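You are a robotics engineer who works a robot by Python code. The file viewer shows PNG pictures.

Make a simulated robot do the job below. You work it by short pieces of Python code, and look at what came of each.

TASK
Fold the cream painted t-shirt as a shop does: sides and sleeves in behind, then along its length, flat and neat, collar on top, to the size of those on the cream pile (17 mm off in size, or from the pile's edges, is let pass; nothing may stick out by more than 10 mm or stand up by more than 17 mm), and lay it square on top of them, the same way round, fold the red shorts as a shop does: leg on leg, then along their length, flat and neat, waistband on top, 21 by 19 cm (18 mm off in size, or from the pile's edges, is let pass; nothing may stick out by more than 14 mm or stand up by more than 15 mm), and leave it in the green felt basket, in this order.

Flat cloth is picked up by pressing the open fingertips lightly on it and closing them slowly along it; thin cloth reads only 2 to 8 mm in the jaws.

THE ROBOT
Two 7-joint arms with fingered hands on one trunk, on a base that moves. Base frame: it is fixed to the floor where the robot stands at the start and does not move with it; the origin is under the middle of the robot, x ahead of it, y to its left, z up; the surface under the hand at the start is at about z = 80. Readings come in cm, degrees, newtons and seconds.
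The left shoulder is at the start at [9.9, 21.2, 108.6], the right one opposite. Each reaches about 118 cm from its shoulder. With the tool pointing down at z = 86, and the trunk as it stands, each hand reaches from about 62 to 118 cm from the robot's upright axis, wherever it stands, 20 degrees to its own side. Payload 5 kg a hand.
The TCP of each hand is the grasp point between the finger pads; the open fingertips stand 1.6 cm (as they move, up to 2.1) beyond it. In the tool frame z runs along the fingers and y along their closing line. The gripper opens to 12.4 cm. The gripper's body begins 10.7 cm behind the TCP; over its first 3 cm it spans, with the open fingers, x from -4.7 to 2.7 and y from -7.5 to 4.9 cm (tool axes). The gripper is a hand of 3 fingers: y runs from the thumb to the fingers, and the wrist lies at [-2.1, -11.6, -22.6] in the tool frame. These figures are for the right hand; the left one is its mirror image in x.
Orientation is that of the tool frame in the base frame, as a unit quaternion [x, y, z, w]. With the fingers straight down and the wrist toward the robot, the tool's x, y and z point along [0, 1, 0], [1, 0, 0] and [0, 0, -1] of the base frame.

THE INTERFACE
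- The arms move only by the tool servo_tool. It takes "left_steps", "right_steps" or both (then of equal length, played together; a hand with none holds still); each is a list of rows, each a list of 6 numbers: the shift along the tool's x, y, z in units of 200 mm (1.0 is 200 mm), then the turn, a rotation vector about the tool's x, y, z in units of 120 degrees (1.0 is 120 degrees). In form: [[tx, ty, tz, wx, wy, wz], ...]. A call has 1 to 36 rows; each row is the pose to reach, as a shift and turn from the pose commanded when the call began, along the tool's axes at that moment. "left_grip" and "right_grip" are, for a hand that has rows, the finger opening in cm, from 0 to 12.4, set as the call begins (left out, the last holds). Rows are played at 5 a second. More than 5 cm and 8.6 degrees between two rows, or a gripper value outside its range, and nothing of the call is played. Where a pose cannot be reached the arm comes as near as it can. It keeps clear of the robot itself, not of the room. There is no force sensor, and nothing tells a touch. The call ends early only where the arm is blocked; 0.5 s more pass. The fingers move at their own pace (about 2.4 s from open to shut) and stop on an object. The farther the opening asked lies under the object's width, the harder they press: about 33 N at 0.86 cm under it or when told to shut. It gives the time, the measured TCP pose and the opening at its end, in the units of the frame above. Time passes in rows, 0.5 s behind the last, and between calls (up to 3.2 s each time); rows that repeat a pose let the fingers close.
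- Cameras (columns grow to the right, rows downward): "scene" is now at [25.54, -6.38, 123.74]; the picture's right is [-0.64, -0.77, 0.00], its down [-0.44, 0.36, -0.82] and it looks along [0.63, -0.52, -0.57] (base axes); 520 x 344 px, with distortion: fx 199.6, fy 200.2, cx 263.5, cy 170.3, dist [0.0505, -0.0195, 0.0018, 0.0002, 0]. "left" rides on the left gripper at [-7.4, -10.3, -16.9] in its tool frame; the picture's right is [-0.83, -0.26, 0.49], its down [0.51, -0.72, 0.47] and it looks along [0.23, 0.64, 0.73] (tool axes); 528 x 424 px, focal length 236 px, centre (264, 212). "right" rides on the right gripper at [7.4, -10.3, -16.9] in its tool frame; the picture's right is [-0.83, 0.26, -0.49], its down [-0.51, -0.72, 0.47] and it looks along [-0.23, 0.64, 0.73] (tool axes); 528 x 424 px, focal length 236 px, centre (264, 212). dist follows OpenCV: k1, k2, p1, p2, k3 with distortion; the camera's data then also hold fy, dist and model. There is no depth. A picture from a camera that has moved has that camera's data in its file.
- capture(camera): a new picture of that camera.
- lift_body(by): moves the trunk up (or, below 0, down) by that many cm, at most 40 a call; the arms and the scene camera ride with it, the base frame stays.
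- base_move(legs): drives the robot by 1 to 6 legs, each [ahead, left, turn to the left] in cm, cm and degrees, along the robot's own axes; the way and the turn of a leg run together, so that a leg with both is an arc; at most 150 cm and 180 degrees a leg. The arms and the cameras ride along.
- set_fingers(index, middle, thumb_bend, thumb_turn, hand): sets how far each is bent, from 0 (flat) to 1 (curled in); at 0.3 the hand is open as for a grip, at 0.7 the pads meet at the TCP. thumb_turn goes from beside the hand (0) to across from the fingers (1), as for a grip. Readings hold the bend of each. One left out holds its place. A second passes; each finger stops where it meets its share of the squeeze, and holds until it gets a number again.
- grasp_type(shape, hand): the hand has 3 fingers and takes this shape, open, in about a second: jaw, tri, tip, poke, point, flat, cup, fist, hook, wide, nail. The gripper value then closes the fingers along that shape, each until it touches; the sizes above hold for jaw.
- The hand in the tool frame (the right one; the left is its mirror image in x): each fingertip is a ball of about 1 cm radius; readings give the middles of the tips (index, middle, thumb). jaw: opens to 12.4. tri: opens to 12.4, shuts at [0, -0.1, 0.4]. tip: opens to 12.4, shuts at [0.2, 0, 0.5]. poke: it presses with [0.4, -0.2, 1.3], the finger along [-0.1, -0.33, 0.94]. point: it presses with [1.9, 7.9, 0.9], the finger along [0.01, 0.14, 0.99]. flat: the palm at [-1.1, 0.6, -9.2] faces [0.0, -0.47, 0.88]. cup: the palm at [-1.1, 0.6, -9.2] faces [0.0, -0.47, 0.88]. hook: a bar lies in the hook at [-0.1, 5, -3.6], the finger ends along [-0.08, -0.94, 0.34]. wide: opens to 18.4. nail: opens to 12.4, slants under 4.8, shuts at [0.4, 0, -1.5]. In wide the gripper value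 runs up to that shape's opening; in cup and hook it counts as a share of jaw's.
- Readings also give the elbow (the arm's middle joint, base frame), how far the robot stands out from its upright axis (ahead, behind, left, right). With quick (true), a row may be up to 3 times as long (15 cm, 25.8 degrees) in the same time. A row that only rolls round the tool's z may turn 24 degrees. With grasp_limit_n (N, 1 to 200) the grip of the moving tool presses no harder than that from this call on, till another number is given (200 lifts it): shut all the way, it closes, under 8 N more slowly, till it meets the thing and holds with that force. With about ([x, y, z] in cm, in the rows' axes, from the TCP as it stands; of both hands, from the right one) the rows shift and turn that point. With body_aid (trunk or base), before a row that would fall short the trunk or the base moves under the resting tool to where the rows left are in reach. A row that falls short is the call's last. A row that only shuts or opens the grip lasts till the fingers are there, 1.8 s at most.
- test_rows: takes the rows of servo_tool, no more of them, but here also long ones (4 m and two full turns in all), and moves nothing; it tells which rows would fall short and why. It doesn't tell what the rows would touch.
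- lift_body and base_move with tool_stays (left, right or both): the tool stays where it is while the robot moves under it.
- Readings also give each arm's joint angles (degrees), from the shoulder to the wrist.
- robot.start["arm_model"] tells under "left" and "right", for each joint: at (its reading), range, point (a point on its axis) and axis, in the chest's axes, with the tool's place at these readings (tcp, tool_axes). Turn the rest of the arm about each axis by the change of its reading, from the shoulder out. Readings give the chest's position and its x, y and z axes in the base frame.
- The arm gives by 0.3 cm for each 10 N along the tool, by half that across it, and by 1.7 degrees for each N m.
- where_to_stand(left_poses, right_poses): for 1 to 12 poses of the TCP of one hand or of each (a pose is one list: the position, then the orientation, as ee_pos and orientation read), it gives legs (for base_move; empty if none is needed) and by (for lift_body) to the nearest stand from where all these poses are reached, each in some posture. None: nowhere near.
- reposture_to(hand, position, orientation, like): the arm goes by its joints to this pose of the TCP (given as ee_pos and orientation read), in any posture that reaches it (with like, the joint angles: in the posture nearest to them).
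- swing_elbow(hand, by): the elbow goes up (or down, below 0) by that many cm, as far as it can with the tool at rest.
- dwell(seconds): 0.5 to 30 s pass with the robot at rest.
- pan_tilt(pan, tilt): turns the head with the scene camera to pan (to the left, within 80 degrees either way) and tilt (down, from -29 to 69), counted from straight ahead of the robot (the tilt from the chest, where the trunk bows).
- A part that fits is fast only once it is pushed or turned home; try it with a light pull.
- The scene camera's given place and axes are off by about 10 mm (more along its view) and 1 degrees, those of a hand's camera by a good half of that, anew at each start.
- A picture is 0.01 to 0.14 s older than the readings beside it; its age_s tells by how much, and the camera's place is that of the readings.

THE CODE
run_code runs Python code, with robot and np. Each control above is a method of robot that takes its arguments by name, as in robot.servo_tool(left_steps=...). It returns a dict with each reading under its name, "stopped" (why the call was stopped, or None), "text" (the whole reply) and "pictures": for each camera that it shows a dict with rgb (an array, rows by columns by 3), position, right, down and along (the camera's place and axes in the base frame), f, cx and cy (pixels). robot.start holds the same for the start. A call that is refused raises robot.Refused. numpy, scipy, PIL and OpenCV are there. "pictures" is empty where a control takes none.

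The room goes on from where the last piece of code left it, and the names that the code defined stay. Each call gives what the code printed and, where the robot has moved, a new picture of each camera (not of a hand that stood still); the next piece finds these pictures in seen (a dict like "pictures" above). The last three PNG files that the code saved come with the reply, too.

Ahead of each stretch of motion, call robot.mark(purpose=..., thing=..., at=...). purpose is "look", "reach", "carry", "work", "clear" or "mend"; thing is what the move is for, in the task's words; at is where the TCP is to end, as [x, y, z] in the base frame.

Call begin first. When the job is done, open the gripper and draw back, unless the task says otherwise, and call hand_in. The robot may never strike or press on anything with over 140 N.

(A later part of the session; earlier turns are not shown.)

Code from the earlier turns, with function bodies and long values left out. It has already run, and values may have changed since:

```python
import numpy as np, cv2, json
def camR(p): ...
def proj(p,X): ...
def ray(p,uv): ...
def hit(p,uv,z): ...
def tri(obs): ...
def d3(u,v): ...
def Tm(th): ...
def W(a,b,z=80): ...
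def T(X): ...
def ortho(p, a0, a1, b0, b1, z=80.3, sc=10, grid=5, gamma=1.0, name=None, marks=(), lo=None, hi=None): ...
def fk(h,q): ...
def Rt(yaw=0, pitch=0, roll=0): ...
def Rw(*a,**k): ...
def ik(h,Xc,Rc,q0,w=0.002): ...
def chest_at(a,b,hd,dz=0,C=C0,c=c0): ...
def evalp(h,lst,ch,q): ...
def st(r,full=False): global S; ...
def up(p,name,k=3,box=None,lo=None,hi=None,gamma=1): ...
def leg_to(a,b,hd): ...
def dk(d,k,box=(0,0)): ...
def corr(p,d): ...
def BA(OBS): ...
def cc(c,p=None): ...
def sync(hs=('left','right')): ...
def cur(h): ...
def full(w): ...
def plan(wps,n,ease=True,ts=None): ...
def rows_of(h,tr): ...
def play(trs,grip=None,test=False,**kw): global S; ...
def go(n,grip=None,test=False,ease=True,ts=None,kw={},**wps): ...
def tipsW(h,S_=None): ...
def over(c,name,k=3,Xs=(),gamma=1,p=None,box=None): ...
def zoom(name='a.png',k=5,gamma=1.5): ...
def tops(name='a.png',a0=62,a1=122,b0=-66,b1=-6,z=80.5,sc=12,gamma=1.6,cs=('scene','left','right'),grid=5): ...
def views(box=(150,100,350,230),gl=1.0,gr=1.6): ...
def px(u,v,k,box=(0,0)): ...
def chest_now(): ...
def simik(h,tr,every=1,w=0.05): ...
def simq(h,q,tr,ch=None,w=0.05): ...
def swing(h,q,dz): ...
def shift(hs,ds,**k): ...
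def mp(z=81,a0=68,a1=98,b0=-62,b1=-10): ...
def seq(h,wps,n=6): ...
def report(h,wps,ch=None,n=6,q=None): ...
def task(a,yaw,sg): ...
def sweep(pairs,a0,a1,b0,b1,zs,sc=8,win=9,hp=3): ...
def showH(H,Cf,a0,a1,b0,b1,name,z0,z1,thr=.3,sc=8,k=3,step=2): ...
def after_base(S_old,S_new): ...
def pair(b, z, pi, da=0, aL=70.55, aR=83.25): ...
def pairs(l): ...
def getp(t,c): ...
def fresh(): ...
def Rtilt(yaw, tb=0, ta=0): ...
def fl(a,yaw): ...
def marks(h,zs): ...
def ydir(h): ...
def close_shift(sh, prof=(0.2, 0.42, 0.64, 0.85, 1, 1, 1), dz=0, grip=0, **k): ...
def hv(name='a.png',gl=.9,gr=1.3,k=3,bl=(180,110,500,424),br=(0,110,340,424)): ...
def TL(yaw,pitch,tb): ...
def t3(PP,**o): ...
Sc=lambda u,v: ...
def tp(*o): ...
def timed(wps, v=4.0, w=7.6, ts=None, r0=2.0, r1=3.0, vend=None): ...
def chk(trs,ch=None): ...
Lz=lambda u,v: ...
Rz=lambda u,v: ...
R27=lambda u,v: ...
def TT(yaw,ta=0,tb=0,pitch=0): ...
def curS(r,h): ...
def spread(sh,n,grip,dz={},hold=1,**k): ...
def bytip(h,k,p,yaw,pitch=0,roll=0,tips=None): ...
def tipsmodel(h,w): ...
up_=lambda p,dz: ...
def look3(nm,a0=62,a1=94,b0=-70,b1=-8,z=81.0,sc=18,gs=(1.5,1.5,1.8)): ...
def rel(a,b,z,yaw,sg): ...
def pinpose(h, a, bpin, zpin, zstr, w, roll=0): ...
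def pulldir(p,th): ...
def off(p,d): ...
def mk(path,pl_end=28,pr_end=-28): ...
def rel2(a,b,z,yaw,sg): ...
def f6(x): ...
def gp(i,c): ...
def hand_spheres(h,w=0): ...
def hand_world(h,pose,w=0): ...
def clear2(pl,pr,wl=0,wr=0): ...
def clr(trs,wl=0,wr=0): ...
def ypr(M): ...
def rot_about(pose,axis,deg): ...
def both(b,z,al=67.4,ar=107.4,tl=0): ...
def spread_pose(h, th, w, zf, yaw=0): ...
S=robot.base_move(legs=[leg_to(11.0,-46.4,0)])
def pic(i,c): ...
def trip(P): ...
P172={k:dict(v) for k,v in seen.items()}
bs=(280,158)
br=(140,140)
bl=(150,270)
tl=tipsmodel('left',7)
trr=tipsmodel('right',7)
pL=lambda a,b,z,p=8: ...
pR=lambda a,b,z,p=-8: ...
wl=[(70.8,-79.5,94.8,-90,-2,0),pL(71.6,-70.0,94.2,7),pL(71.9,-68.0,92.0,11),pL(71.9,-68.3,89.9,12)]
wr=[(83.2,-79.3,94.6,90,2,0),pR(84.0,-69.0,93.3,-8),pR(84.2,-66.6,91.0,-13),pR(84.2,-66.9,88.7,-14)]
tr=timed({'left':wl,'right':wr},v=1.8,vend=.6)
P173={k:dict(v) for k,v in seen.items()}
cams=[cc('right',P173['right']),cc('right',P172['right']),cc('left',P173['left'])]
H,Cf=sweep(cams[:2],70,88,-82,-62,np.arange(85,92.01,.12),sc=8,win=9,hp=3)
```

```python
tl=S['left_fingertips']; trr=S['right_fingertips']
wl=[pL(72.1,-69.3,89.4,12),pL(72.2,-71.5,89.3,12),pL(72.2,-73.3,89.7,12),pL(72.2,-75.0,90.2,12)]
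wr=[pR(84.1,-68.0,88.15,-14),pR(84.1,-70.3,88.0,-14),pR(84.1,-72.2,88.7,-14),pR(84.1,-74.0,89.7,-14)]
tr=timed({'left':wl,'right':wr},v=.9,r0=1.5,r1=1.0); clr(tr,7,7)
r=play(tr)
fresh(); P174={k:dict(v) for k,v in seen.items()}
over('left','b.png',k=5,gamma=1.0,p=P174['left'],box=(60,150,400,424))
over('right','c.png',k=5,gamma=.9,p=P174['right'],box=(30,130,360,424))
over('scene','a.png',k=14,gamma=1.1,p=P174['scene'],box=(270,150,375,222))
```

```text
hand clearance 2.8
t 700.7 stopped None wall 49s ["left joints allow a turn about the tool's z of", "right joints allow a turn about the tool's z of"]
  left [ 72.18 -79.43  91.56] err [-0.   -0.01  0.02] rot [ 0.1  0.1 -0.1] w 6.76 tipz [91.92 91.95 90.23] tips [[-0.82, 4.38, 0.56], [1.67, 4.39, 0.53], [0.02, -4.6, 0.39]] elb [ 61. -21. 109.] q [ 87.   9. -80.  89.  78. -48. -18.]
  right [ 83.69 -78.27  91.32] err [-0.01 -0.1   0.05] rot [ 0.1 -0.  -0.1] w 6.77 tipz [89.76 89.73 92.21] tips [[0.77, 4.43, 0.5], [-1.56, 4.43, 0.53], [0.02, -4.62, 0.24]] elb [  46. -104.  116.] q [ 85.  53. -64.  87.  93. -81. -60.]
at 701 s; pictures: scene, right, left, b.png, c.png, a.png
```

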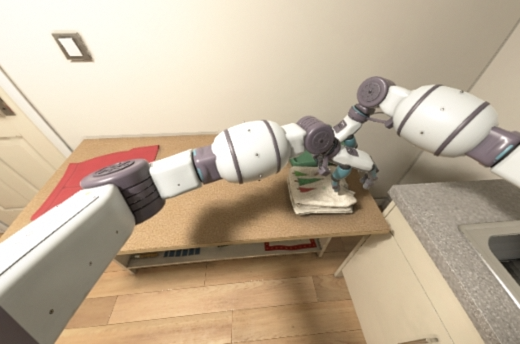

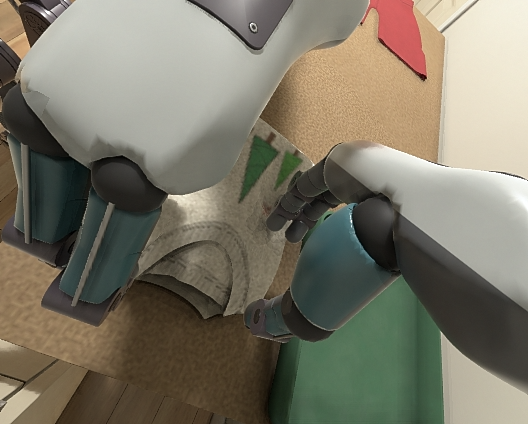

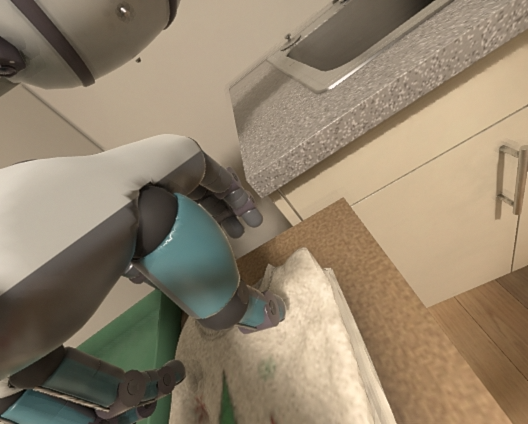

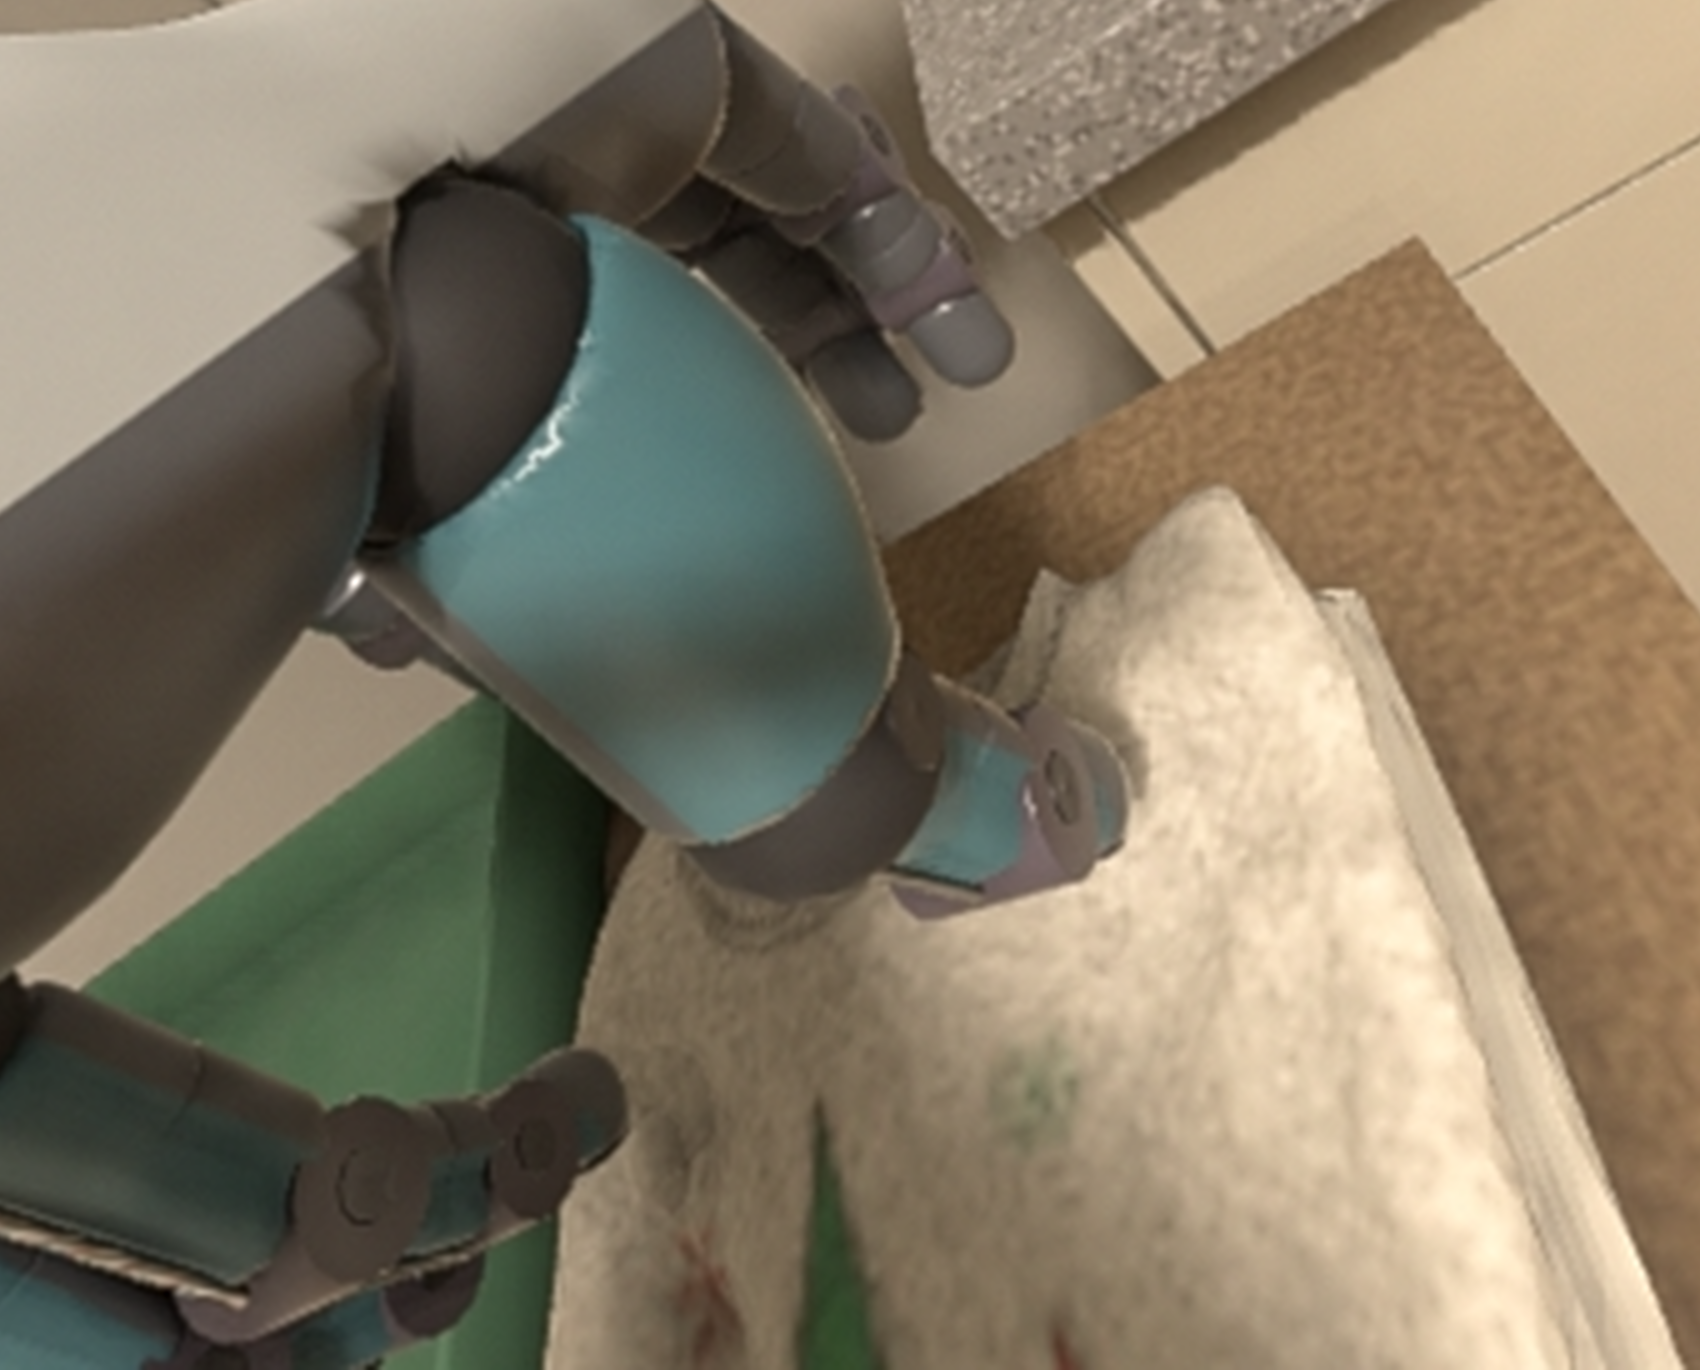

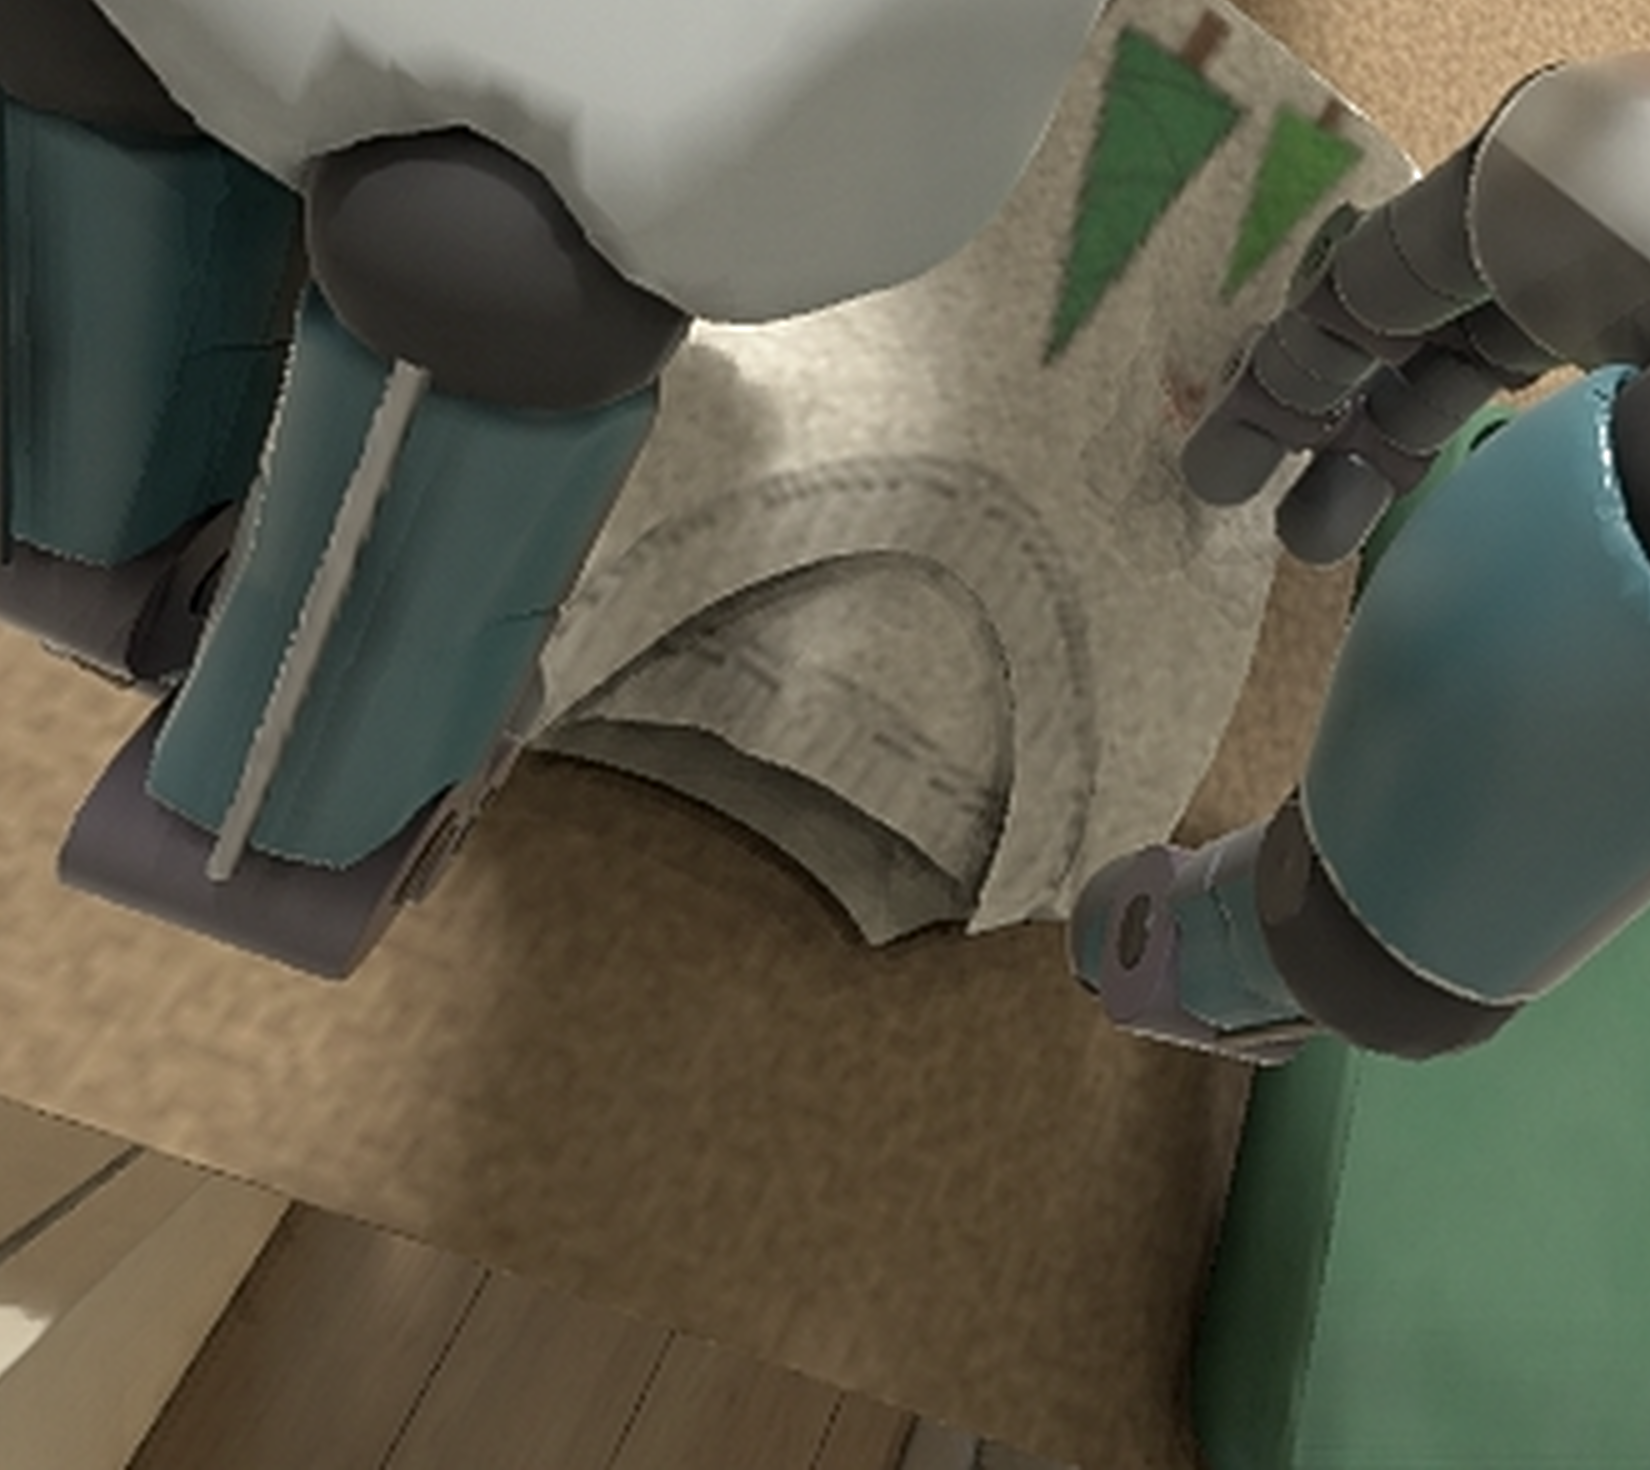

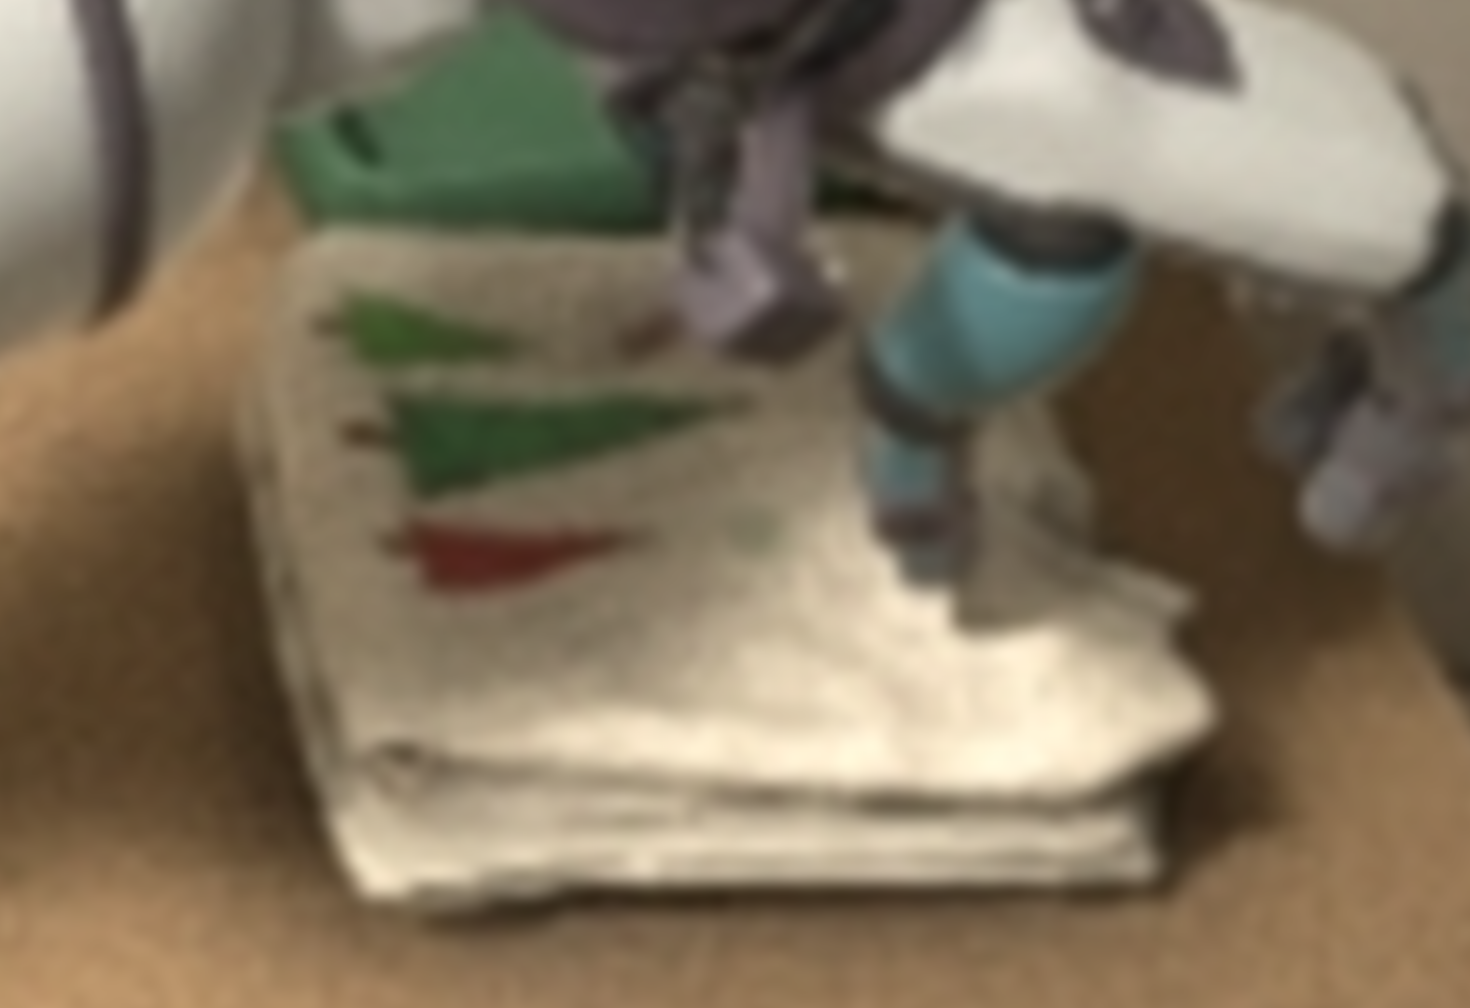

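```python
robot.mark(purpose="reach",thing="cream painted t-shirt",at=[float(x) for x in W(70.7,-73,95.5)])
tr=timed({'left':[(71.6,-78,94.2,-90,6,0),(70.7,-74,95.8,-90,0,0)],'right':[(83.4,-77.2,94.2,90,-7,0),(83.0,-74,95.8,90,0,0)]},v=1.8); clr(tr,10,10)
r=play(tr,grip=10)
fresh(); P175={k:dict(v) for k,v in seen.items()}
over('left','b.png',k=5,gamma=1.0,p=P175['left'],box=(100,170,400,424))
over('right','c.png',k=5,gamma=.9,p=P175['right'],box=(30,130,360,424))
over('scene','a.png',k=14,gamma=1.1,p=P175['scene'],box=(270,150,375,222))
```

```text
hand clearance 3.5
t 702.9 stopped None wall 13s ["left joints allow a turn about the tool's z of", "right joints allow a turn about the tool's z of"]
  left [ 70.81 -74.06  95.82] err [ 0.11 -0.06  0.02] rot [-0.2 -0.1 -0.1] w 10.11 tipz [95.31 95.36 95.35] tips [[-0.76, 6.03, 0.54], [1.62, 5.96, 0.48], [0.02, -6.0, 0.44]] elb [ 63. -19. 114.] q [ 95.  11. -81.  95.  79. -60. -10.]
  right [ 83.14 -74.08  95.85] err [ 0.14 -0.08  0.05] rot [-0.2 -0.2  0. ] w 9.92 tipz [95.37 95.32 95.59] tips [[0.85, 5.93, 0.49], [-1.54, 5.95, 0.55], [0.01, -6.08, 0.24]] elb [  45. -104.  115.] q [ 84.  54. -60.  89. 106. -77. -63.]
at 703 s; pictures: scene, right, left, b.png, c.png, a.png
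```

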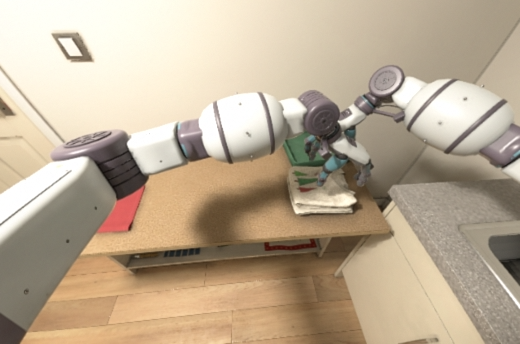

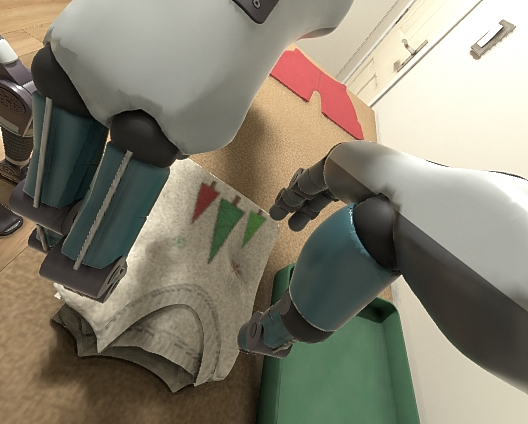

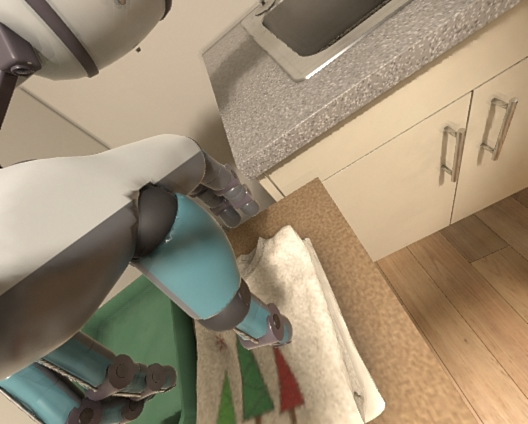

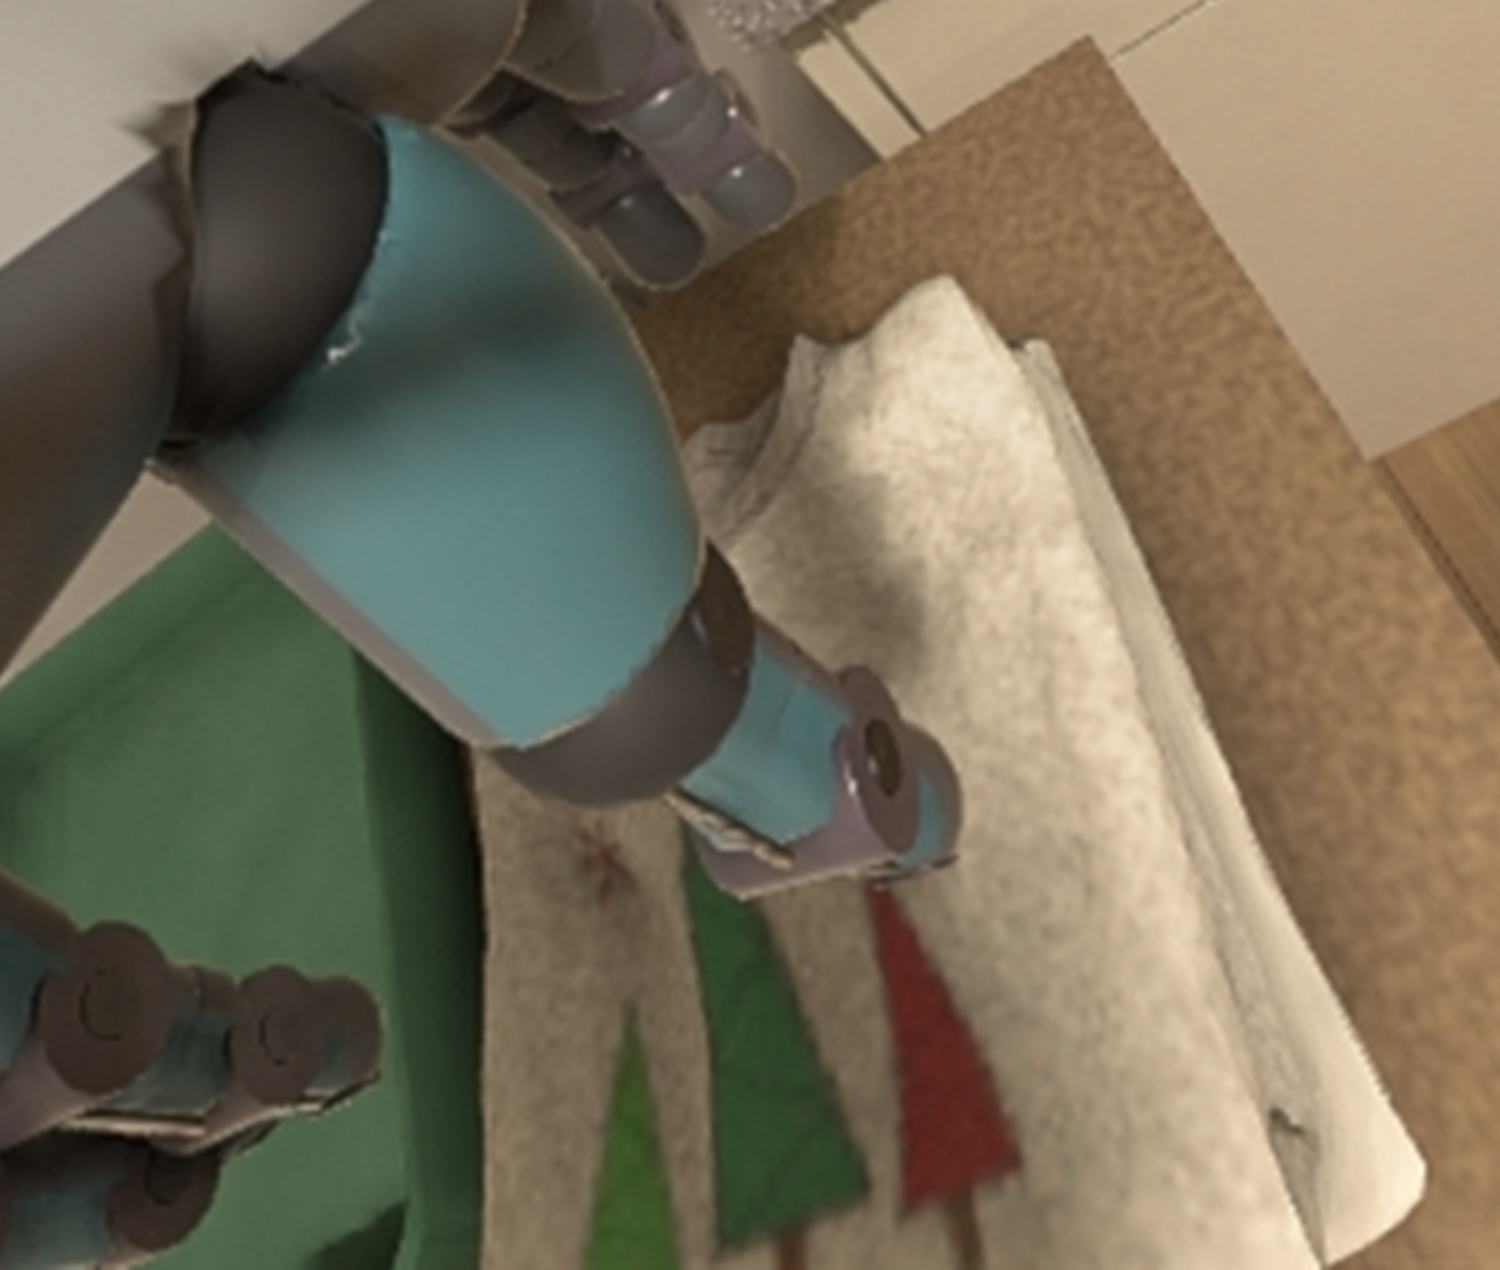

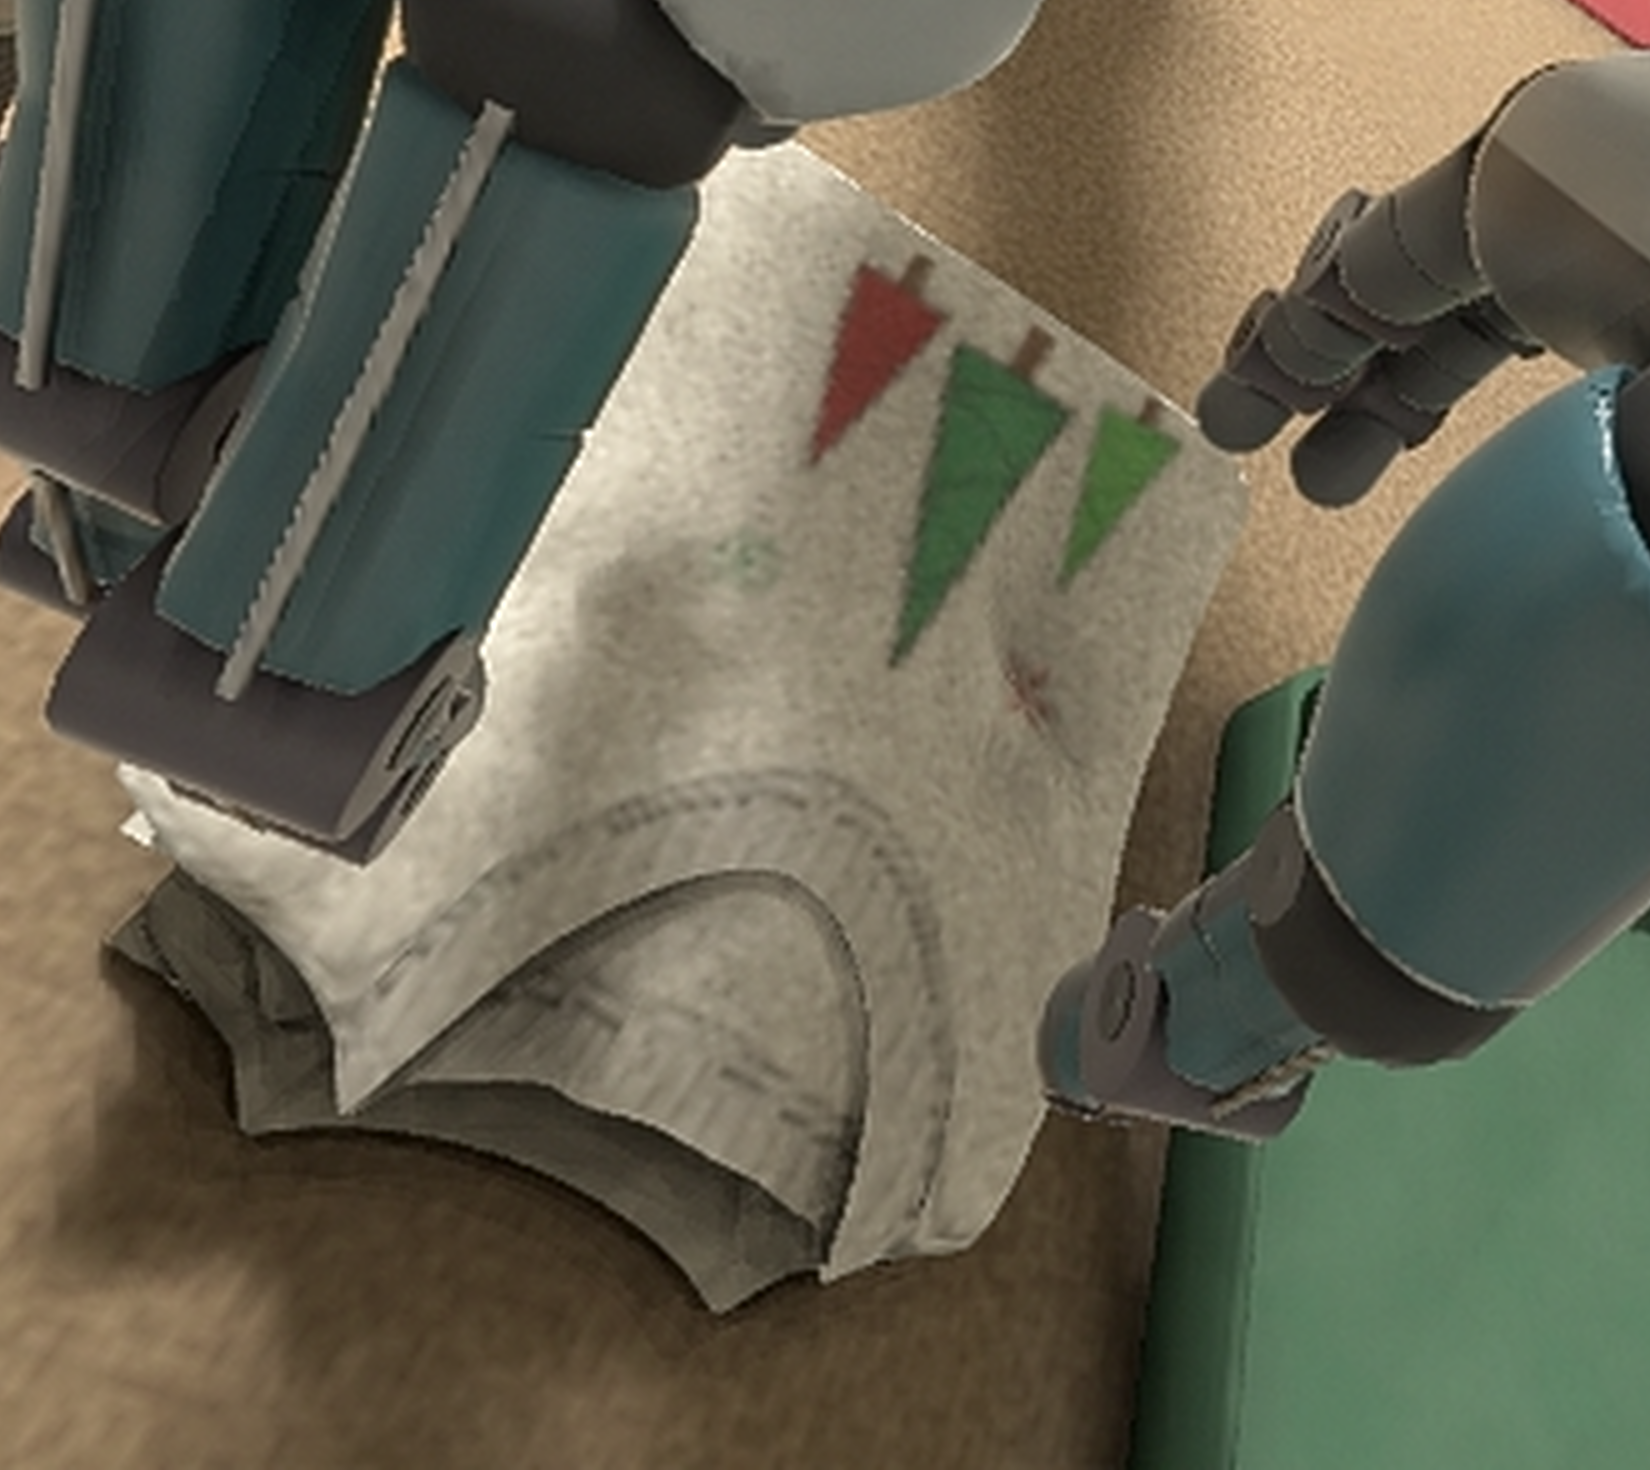

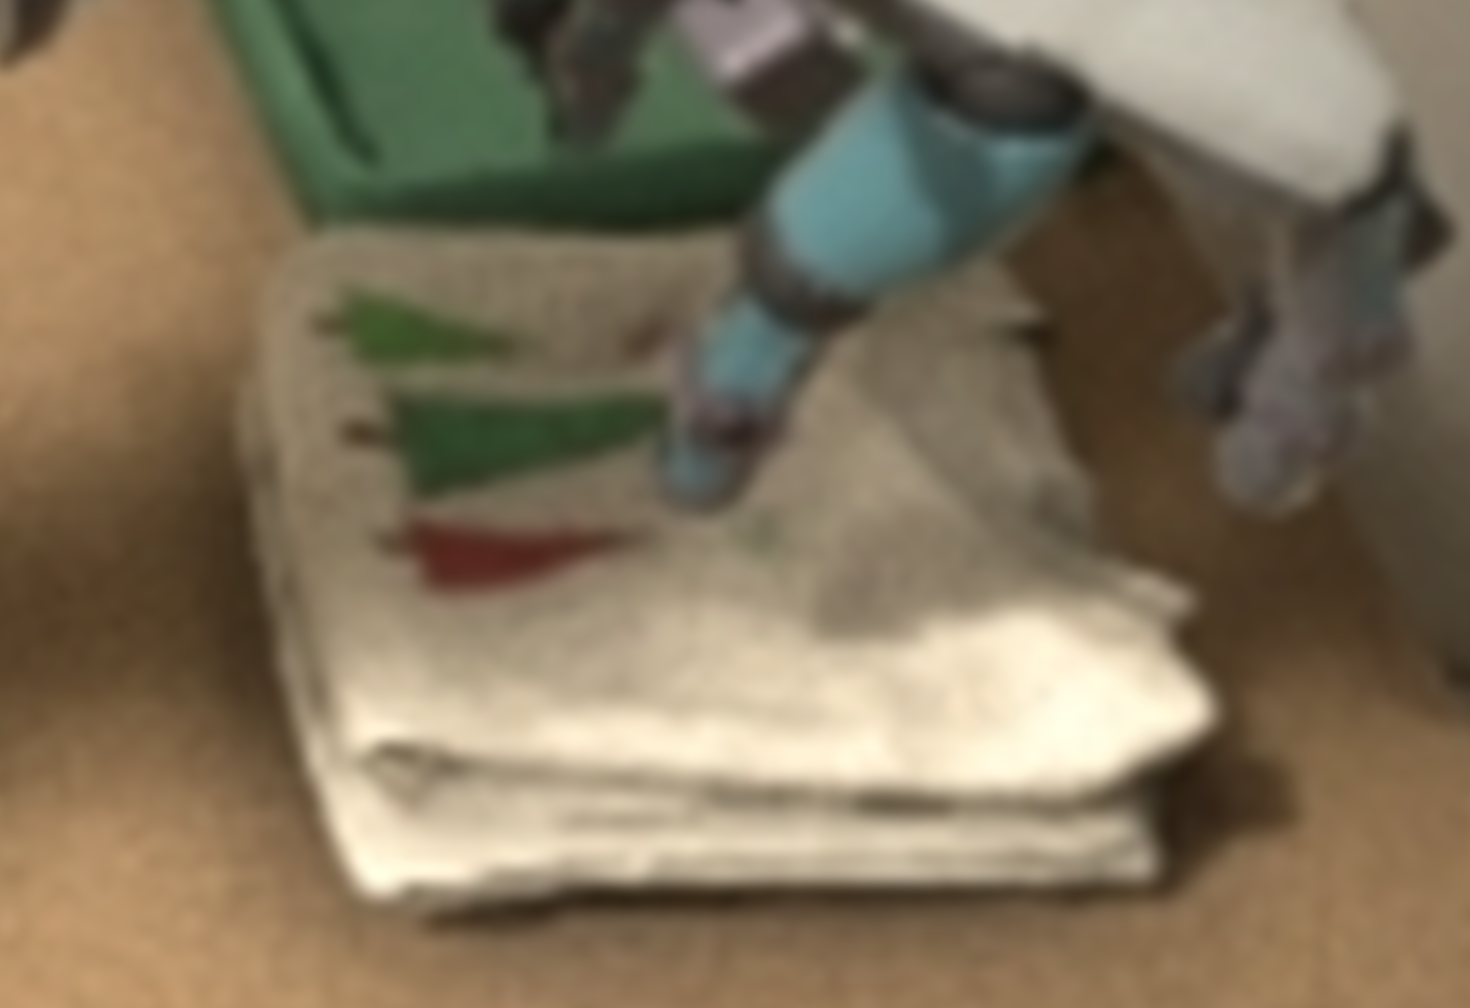

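```python
print(cur('left'),cur('right'))
look3('P175',62,92,-90,-55,z=87.3)
```

```text
[ 70.7 -74.   95.8 -90.   -0.    0. ] [ 83.  -74.   95.8  90.   -0.    0. ]
at 703 s; pictures: a.png
```

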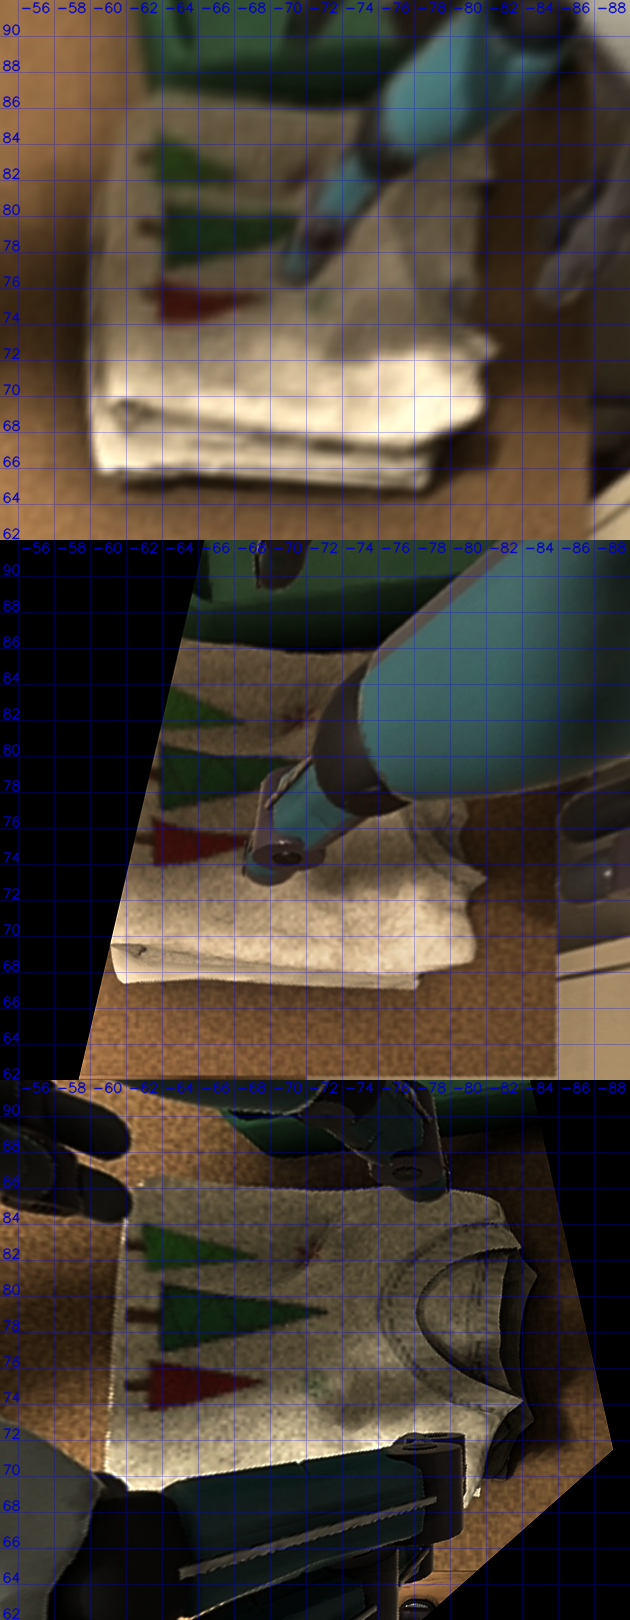

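```python
over('left','a.png',k=3,gamma=1.3,p=P175['left'])
over('right','b.png',k=3,gamma=1.6,p=P175['right'])
over('scene','c.png',k=3,gamma=1.3,p=P175['scene'])
```

```text
at 703 s; pictures: a.png, b.png, c.png
```

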